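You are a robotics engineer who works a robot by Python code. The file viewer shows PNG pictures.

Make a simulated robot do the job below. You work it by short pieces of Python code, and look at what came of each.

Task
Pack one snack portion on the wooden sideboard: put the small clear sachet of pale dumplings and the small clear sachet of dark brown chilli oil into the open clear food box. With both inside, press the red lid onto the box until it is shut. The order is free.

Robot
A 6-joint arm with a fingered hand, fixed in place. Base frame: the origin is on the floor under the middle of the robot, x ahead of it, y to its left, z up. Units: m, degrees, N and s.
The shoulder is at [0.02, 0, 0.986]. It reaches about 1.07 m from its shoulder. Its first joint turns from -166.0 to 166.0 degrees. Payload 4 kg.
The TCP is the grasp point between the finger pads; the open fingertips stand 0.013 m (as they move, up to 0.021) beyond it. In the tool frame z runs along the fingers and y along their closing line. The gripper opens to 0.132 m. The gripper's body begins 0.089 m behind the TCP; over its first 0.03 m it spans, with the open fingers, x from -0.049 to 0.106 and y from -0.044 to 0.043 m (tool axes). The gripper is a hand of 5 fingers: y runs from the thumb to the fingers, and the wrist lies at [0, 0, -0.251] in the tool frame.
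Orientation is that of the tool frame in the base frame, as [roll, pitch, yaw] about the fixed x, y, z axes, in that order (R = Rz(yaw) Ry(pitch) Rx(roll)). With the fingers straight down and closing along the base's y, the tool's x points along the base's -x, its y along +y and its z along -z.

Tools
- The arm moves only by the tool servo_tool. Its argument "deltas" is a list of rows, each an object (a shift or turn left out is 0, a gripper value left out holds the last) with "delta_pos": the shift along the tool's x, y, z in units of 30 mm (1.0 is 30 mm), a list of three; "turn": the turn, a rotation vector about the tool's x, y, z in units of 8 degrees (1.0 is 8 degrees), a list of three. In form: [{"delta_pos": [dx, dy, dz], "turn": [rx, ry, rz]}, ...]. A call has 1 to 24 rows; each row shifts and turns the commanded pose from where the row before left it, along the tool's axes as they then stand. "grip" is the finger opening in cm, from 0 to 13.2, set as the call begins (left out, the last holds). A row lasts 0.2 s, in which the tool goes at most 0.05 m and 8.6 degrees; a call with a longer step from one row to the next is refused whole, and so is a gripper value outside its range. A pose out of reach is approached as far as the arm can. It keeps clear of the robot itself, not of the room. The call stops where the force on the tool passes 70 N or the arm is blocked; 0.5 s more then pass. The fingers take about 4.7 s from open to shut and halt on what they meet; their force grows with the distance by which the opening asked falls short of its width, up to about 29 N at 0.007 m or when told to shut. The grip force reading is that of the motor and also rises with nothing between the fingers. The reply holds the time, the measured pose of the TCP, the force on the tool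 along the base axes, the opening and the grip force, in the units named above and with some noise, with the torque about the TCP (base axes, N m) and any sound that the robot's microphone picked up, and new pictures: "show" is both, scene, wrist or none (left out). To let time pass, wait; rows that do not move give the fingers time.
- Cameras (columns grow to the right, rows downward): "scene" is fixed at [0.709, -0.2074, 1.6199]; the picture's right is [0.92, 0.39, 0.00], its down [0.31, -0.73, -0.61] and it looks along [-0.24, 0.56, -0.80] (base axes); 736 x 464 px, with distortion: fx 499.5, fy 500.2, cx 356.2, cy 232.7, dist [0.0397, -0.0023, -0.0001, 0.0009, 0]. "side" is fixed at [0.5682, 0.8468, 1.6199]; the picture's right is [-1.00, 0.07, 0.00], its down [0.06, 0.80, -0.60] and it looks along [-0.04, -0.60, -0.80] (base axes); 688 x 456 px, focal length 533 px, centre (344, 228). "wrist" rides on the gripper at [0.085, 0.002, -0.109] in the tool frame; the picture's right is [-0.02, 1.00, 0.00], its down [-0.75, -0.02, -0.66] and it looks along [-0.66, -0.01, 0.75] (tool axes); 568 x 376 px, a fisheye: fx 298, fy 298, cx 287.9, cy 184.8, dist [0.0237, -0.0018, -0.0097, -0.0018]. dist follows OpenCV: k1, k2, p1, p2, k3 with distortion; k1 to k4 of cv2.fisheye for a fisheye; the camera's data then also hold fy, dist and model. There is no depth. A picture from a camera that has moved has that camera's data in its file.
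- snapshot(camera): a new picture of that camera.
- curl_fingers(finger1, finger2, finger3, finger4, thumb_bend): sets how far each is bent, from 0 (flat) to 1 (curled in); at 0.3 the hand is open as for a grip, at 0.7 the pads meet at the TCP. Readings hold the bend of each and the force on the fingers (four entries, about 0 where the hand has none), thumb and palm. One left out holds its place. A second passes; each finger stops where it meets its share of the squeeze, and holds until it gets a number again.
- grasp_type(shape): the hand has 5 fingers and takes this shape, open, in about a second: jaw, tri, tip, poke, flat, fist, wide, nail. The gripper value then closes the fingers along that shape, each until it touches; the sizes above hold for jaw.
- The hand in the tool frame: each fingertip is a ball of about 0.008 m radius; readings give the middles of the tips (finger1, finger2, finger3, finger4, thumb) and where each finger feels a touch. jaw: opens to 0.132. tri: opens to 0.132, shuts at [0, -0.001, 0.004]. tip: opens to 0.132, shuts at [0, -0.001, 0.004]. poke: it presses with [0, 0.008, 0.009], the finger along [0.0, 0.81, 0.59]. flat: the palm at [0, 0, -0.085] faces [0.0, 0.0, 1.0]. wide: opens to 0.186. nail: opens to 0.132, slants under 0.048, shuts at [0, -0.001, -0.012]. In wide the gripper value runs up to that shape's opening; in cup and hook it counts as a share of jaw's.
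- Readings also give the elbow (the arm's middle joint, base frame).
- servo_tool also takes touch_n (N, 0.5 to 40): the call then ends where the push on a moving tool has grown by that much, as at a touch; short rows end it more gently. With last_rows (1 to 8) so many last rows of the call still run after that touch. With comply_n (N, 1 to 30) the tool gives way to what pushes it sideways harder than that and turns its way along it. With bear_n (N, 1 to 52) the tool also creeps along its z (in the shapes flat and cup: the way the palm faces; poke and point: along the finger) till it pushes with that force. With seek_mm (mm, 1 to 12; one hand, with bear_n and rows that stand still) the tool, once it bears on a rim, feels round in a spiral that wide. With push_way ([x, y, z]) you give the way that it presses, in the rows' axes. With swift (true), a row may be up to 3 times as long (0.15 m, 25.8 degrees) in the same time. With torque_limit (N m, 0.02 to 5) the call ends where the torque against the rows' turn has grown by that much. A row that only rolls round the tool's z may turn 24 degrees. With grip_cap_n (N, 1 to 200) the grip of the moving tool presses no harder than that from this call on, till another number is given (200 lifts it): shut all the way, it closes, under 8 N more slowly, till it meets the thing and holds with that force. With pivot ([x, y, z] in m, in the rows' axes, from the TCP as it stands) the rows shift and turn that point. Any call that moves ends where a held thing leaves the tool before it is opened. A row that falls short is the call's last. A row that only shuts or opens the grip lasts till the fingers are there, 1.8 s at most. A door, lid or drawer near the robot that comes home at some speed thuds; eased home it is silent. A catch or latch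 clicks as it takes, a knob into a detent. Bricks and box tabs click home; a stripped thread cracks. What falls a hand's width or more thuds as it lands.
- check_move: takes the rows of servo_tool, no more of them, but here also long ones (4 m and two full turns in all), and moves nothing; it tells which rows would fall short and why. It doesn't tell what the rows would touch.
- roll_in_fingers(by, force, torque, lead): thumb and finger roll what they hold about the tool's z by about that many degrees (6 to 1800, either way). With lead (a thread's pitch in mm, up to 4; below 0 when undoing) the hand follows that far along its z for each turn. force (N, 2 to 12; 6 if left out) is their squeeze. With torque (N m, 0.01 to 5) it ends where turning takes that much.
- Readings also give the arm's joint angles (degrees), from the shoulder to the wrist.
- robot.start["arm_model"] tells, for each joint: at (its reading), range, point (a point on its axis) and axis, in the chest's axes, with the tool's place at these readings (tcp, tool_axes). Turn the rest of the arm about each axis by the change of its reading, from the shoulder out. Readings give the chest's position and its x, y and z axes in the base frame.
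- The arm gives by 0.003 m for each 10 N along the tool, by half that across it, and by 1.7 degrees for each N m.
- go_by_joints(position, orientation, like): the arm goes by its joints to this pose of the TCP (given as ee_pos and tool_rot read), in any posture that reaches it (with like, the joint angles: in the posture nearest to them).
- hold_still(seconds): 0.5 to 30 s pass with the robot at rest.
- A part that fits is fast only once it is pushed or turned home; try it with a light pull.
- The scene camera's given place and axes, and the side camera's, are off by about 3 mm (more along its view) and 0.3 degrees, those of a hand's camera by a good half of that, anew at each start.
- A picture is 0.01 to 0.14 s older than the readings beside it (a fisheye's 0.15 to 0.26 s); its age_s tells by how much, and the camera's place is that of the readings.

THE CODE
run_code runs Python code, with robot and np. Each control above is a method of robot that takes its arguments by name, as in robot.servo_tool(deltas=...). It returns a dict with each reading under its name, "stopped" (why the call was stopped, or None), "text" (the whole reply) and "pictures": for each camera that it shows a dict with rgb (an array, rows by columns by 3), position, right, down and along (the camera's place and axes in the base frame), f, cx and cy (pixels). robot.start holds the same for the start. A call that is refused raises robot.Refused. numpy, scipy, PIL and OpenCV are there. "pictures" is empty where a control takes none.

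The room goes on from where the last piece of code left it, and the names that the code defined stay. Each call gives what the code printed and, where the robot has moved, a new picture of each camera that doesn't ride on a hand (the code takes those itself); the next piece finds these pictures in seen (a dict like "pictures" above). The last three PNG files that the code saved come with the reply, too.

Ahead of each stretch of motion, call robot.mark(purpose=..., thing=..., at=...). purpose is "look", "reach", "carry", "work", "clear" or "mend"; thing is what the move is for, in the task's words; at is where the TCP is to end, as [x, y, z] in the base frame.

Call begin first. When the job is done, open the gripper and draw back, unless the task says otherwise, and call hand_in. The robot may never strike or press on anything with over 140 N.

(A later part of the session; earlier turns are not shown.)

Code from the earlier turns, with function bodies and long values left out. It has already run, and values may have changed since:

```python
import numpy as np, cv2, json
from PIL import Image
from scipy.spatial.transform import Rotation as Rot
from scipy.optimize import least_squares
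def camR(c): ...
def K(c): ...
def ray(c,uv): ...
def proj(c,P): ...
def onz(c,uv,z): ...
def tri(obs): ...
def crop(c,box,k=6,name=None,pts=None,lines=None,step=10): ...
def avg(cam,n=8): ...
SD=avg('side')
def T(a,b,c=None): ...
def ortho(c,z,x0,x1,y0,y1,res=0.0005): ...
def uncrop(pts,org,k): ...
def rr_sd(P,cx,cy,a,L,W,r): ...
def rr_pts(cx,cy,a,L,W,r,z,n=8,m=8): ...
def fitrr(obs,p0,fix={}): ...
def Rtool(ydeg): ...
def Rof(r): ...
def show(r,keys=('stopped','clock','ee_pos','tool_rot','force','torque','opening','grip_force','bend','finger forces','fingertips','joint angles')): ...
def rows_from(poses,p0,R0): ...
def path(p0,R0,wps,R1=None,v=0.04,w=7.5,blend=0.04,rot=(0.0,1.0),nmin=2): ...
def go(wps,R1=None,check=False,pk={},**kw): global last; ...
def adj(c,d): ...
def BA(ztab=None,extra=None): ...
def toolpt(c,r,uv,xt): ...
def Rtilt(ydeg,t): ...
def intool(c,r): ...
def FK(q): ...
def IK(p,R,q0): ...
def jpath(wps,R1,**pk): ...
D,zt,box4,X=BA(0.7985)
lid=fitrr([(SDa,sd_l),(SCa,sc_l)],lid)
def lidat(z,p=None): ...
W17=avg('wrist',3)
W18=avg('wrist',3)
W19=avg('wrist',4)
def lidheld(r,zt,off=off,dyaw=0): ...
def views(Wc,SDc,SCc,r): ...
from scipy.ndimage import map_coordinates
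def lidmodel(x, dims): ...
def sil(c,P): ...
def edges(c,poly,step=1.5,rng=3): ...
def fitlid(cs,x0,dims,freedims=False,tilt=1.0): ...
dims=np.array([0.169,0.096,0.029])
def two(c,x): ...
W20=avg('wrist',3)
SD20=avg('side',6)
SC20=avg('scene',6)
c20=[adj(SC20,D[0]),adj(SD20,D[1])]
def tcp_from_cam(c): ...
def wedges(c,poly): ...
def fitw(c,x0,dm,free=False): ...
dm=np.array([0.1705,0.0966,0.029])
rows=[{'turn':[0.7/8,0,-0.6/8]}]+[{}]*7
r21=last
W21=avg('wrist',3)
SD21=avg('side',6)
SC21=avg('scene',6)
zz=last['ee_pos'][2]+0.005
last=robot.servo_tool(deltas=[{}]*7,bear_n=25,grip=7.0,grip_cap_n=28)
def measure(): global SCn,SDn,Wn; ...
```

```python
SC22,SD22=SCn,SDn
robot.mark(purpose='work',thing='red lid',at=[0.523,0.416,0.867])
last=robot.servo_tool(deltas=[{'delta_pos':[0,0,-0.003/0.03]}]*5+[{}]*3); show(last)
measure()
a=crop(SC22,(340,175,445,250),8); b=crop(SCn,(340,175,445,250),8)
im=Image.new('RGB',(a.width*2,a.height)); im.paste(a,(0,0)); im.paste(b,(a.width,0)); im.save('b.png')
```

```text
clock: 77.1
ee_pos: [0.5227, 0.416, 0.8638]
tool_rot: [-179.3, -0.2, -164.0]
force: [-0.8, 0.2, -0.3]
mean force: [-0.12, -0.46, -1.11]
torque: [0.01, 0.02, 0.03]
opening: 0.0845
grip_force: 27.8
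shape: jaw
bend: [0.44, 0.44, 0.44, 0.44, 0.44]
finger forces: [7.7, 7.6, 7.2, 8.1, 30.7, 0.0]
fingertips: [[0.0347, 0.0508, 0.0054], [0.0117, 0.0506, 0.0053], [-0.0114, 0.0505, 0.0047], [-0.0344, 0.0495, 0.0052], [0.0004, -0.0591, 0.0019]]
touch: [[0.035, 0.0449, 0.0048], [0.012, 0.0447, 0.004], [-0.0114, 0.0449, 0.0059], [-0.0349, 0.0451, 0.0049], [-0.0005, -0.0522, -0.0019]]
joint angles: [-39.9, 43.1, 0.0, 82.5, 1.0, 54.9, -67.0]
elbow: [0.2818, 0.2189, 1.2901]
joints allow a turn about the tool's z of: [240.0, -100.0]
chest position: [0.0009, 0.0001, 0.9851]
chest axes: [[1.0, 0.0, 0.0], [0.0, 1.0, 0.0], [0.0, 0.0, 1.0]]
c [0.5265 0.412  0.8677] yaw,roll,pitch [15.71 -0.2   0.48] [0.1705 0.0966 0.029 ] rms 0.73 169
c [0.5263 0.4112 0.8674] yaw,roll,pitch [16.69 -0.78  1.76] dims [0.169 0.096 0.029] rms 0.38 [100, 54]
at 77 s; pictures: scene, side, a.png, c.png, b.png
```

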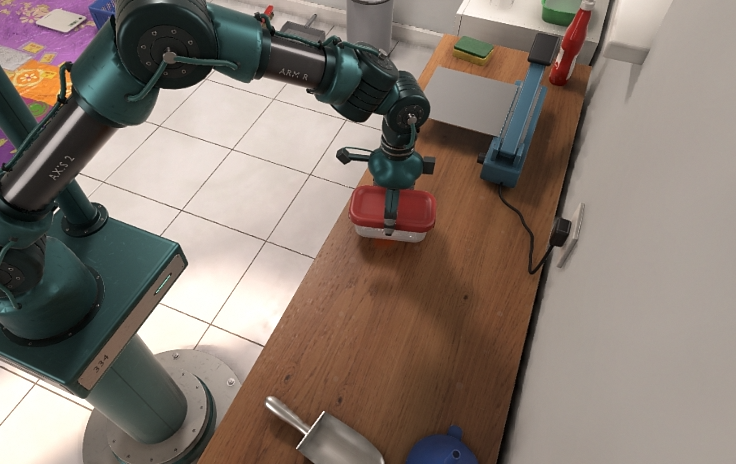

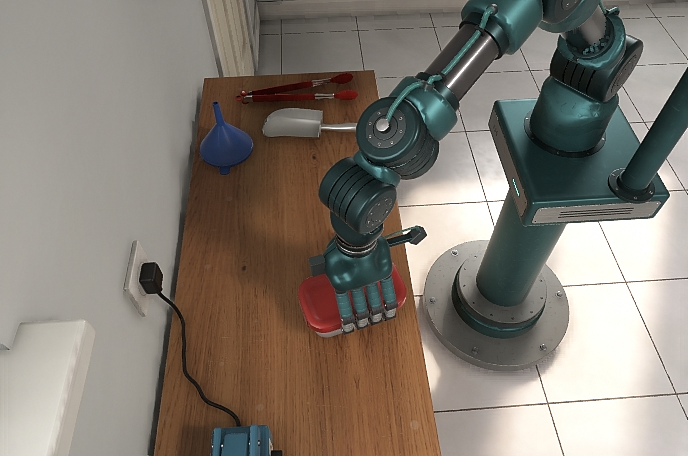

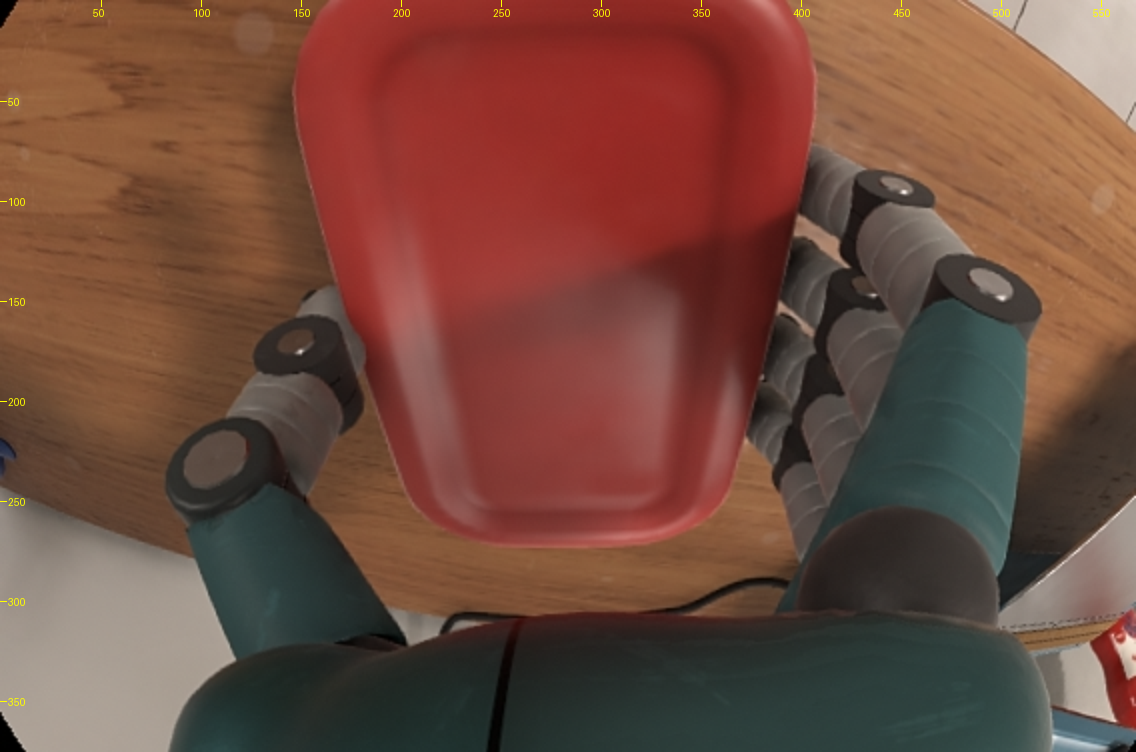

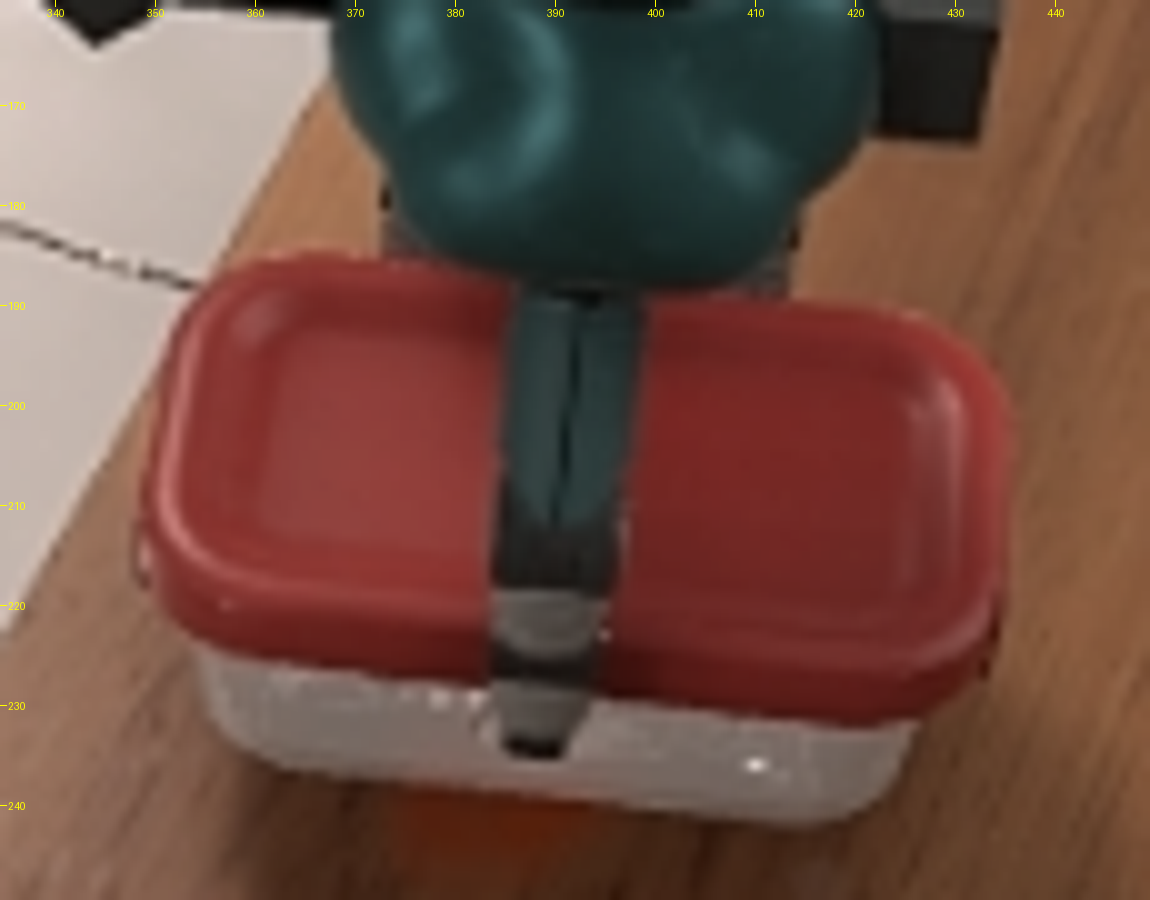

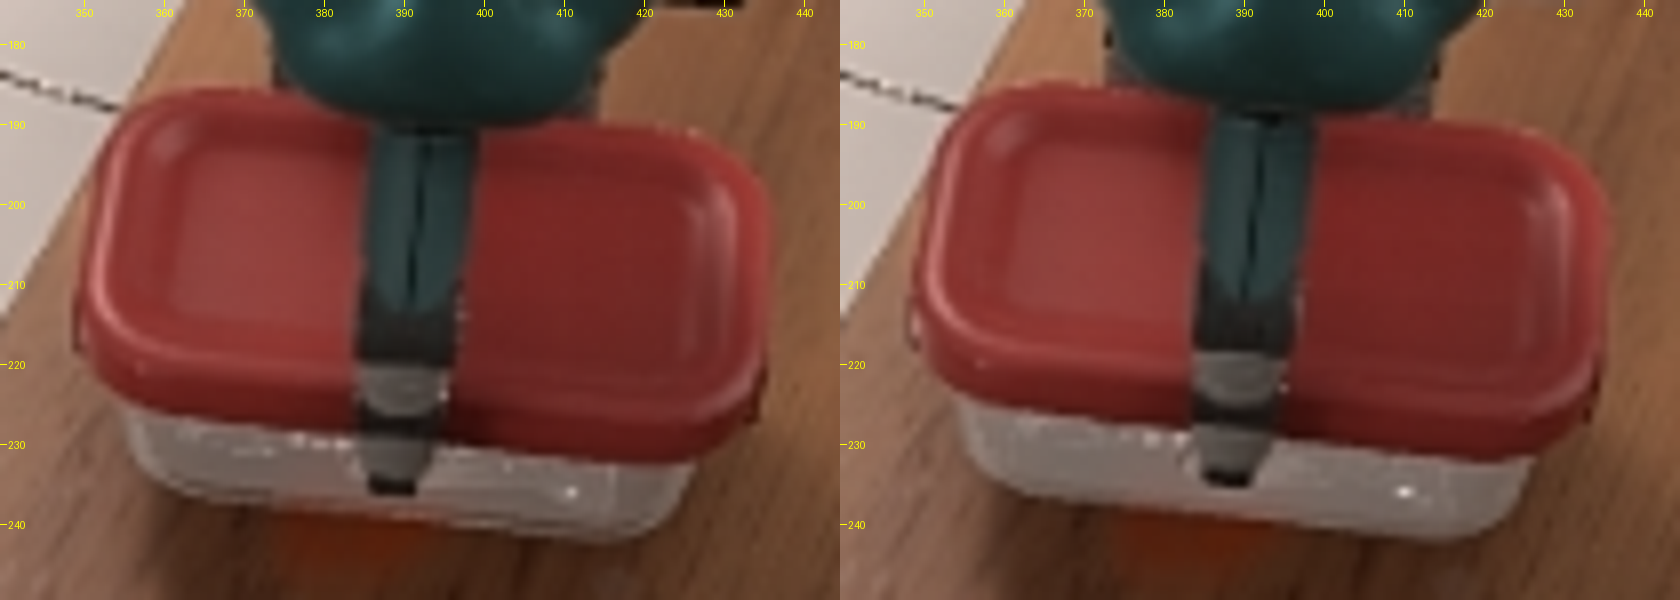

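```python
a=crop(SD22,(295,300,360,350),12); b=crop(SDn,(295,300,360,350),12)
im=Image.new('RGB',(a.width*2,a.height)); im.paste(a,(0,0)); im.paste(b,(a.width,0)); im.save('b.png')
for c in (SD,SD22,SDn): print(c['rgb'][328:343,323:329,2].mean(1).round())
```

```text
[170. 136.  98. 102. 101. 100. 103. 104.  92.  95.  77.  44.  46.  47.
  47.]
[ 51.  41.  37.  35.  34.  46. 103. 105.  94.  84.  90.  36.  38.  39.
  41.]
[ 42.  36.  34.  32.  52. 125. 109. 103.  95.  57.  37.  38.  39.  40.
  41.]
at 77 s; pictures: b.png
```

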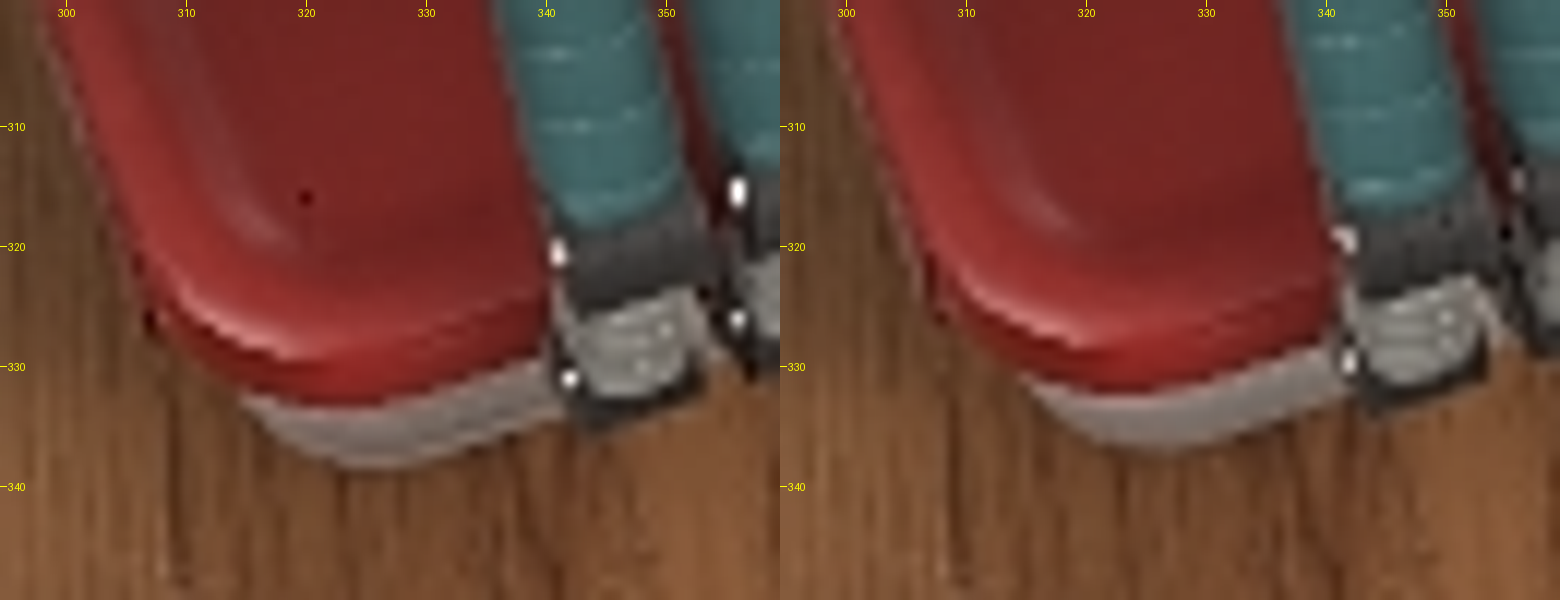

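```python
robot.mark(purpose='carry',thing='clear food box with red lid',at=[0.523,0.416,0.860])
last=robot.servo_tool(deltas=[{'delta_pos':[0,0,0.0012/0.03]}]*7,touch_n=3); show(last)
if last['force'][2]>-0.3 or last['stopped']:
    robot.mark(purpose='clear',thing='red lid',at=[0.42,0.416,1.05])
    last=robot.servo_tool(deltas=[{}],grip=12.5); show(last)
    p=np.array(last['ee_pos'])
    go([(p[0],p[1],0.96),(0.42,0.416,1.05)],pk=dict(v=0.028),grip=13.2)
    Wf=avg('wrist',3); SDf=avg('side',6); SCf=avg('scene',6)
    fitlid([adj(SCf,D[0]),adj(SDf,D[1])],[0.5263,0.4127,0.8645,np.radians(16),0,0],dims)
    crop(Wf,(0,0,568,376),2,'a.png',step=50); crop(SDf,(285,235,420,345),8,'b.png'); crop(SCf,(335,160,450,250),9,'c.png')
```

```text
clock: 78.6
ee_pos: [0.5233, 0.4159, 0.8618]
tool_rot: [-179.4, -0.1, -164.0]
force: [-0.5, 0.1, 1.5]
torque: [0.09, -0.04, 0.0]
opening: 0.0845
grip_force: 27.4
shape: jaw
bend: [0.44, 0.44, 0.44, 0.44, 0.44]
finger forces: [7.7, 7.7, 7.2, 8.2, 30.7, 0.0]
fingertips: [[0.0347, 0.0508, 0.0054], [0.0117, 0.0506, 0.0053], [-0.0114, 0.0505, 0.0047], [-0.0344, 0.0495, 0.0052], [0.0004, -0.0591, 0.0019]]
touch: [[0.0347, 0.0447, 0.0051], [0.0132, 0.0448, 0.005], [-0.0109, 0.0447, 0.0046], [-0.035, 0.0444, 0.0053], [-0.0005, -0.0516, -0.0022]]
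joint angles: [-39.9, 43.2, 0.0, 82.6, 0.9, 54.5, -67.0]
elbow: [0.2813, 0.2182, 1.2891]
joints allow a turn about the tool's z of: [240.0, -100.0]
chest position: [0.0009, 0.0001, 0.9851]
chest axes: [[1.0, 0.0, 0.0], [0.0, 1.0, 0.0], [0.0, 0.0, 1.0]]
stopped in row 5: the force on the tool changed by as much as was asked; the commanded pose now lies on the row's line, as far along as the tool got
clock: 80.4
ee_pos: [0.5233, 0.4159, 0.8616]
tool_rot: [-179.3, -0.2, -164.0]
force: [0.4, 0.5, 0.4]
mean force: [-0.02, -0.11, 0.15]
torque: [-0.01, 0.0, 0.02]
opening: 0.1253
grip_force: 0.0
shape: jaw
bend: [0.32, 0.32, 0.32, 0.32, 0.32]
finger forces: [0.1, 0.0, 0.1, 0.0, 0.1, 0.0]
fingertips: [[0.034, 0.0696, 0.0056], [0.0113, 0.0708, 0.0063], [-0.0123, 0.0713, 0.0056], [-0.035, 0.07, 0.0048], [-0.0009, -0.0736, 0.0027]]
joint angles: [-39.9, 43.3, 0.0, 82.5, 1.0, 54.7, -67.0]
elbow: [0.2857, 0.2186, 1.2898]
joints allow a turn about the tool's z of: [240.0, -100.0]
chest position: [0.0009, 0.0001, 0.9851]
chest axes: [[1.0, 0.0, 0.0], [0.0, 1.0, 0.0], [0.0, 0.0, 1.0]]
clock: 83.1
ee_pos: [0.4196, 0.4144, 1.0477]
tool_rot: [-179.3, -0.2, -164.0]
force: [-0.2, 0.6, -0.1]
torque: [-0.04, 0.03, 0.03]
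opening: 0.1319
grip_force: 0.2
shape: jaw
bend: [0.3, 0.3, 0.3, 0.3, 0.3]
finger forces: [0.0, 0.0, 0.0, 0.1, 0.0, 0.0]
fingertips: [[0.0349, 0.0743, 0.0047], [0.0121, 0.0742, 0.0059], [-0.0125, 0.074, 0.0047], [-0.0353, 0.0734, 0.0054], [-0.0005, -0.0761, 0.0027]]
joint angles: [-46.6, 25.0, 0.0, 84.6, 1.6, 70.9, -61.0]
elbow: [0.1779, 0.1657, 1.3834]
joints allow a turn about the tool's z of: [230.0, -110.0]
chest position: [0.0009, 0.0001, 0.9851]
chest axes: [[1.0, 0.0, 0.0], [0.0, 1.0, 0.0], [0.0, 0.0, 1.0]]
c [0.5261 0.4123 0.8642] yaw,roll,pitch [15.58  0.48  0.26] dims [0.169  0.0961 0.029 ] rms 0.48 [117, 106]
at 83 s; pictures: scene, side, a.png, b.png, c.png
```

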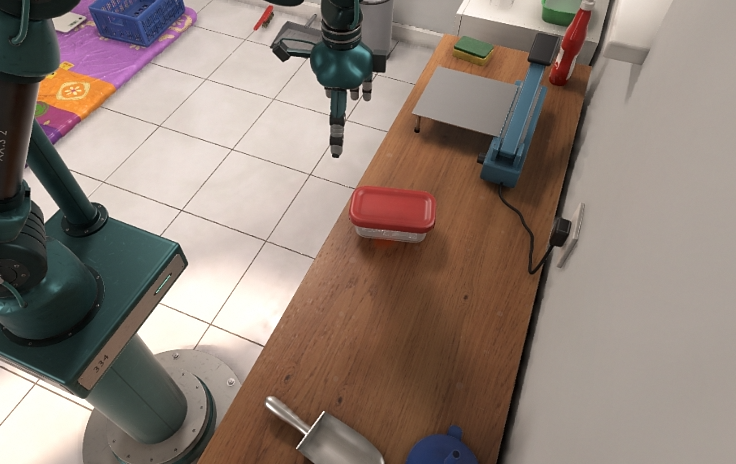

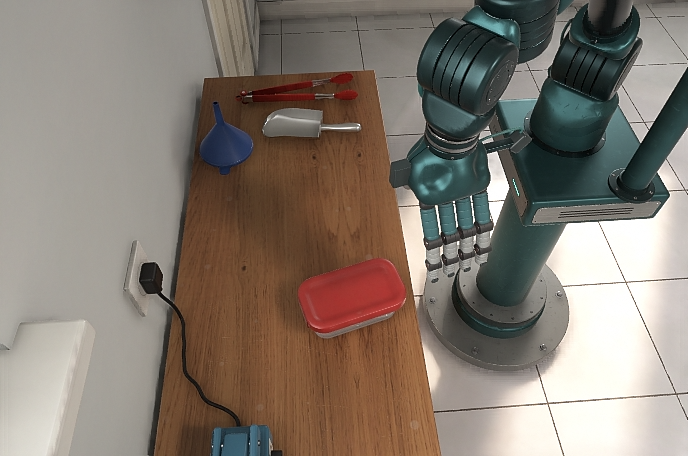

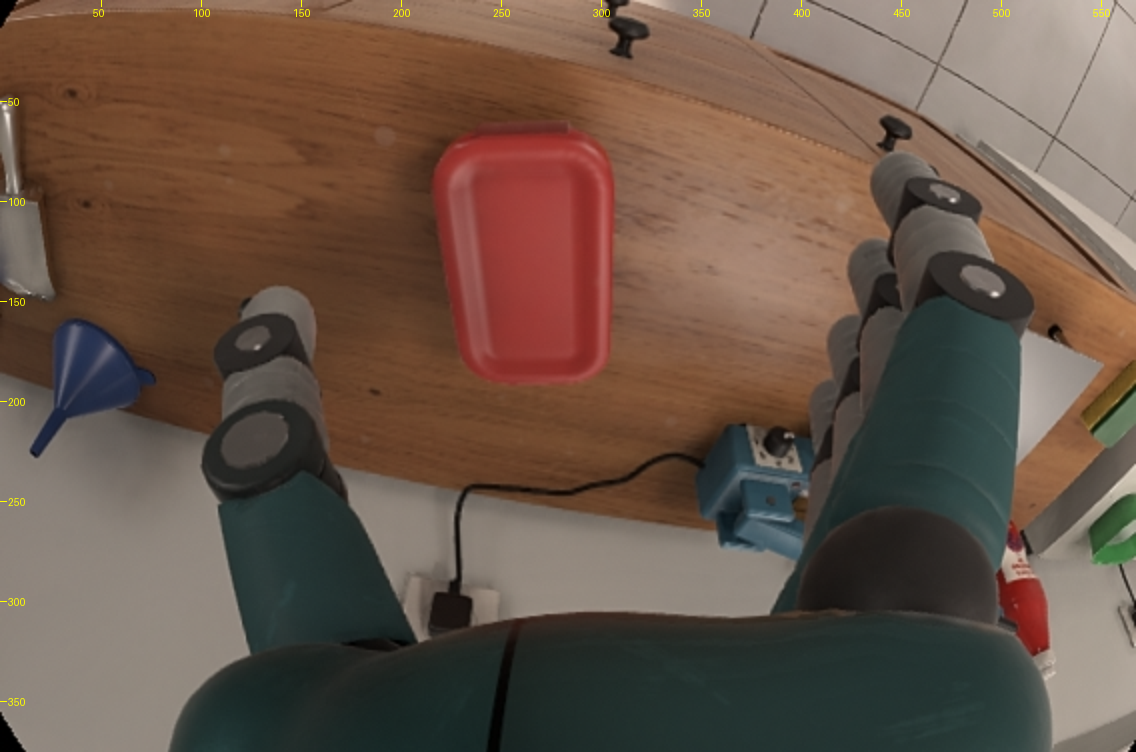

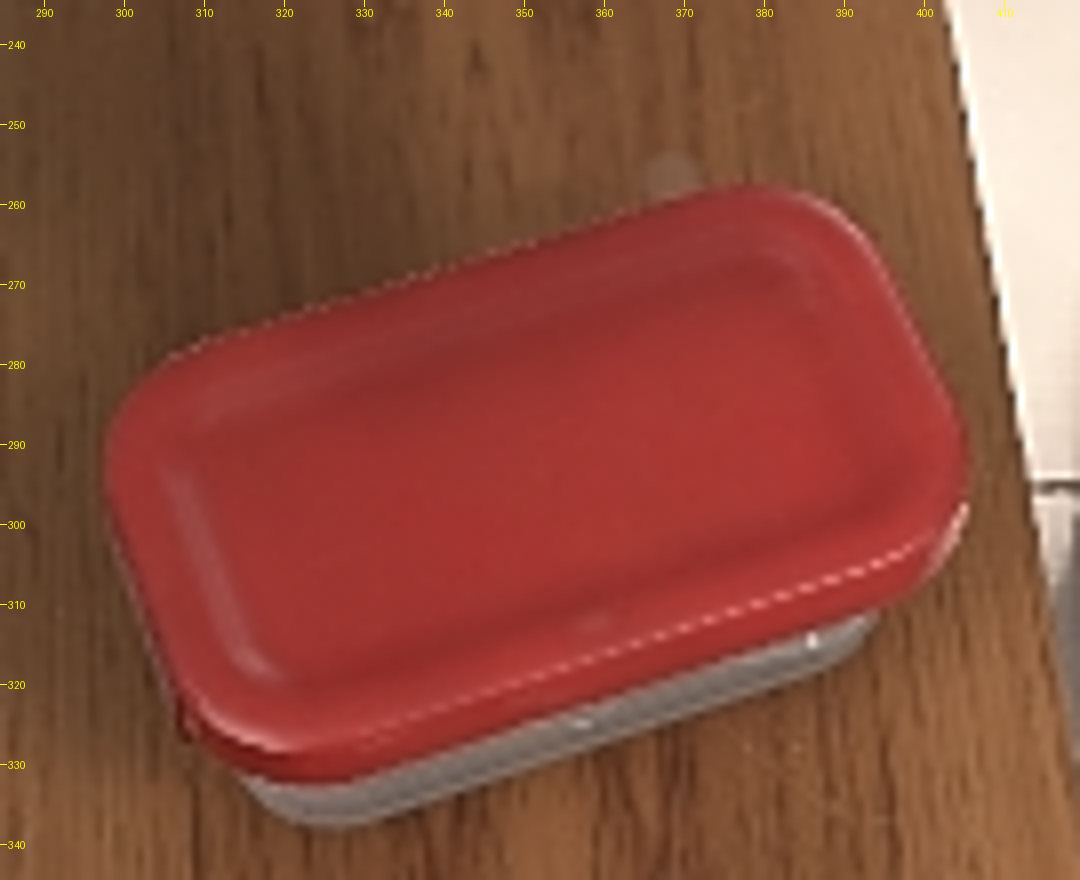

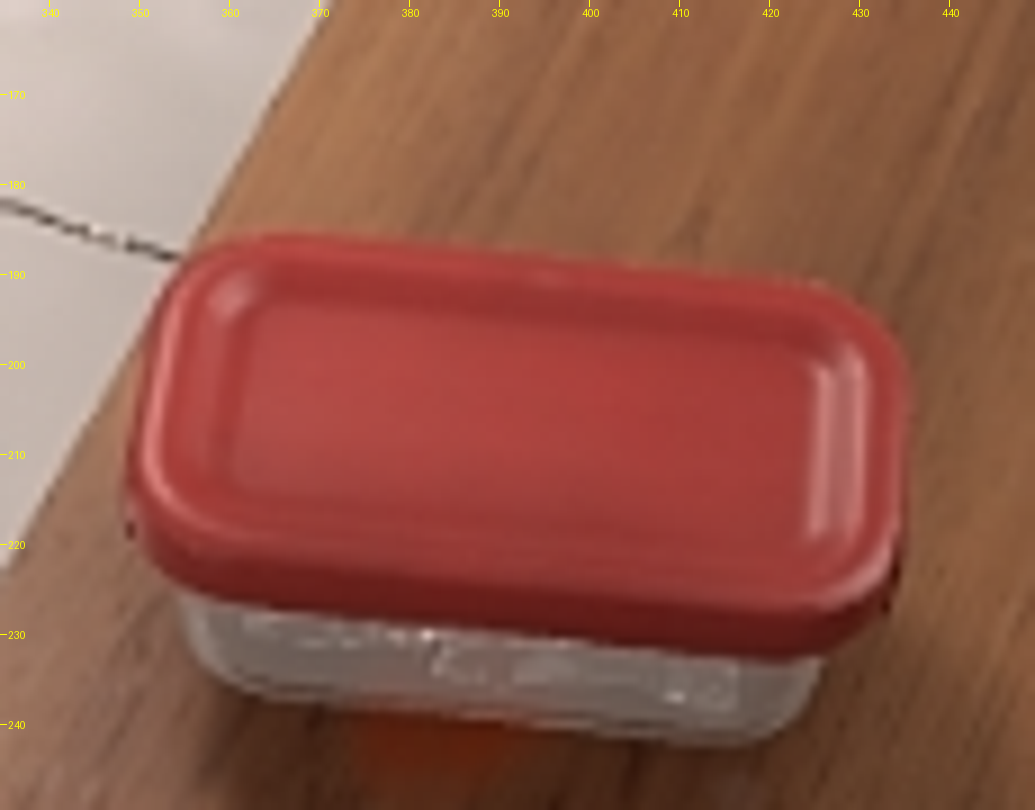

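Request:
hand_in()

```text
Handed in.
```

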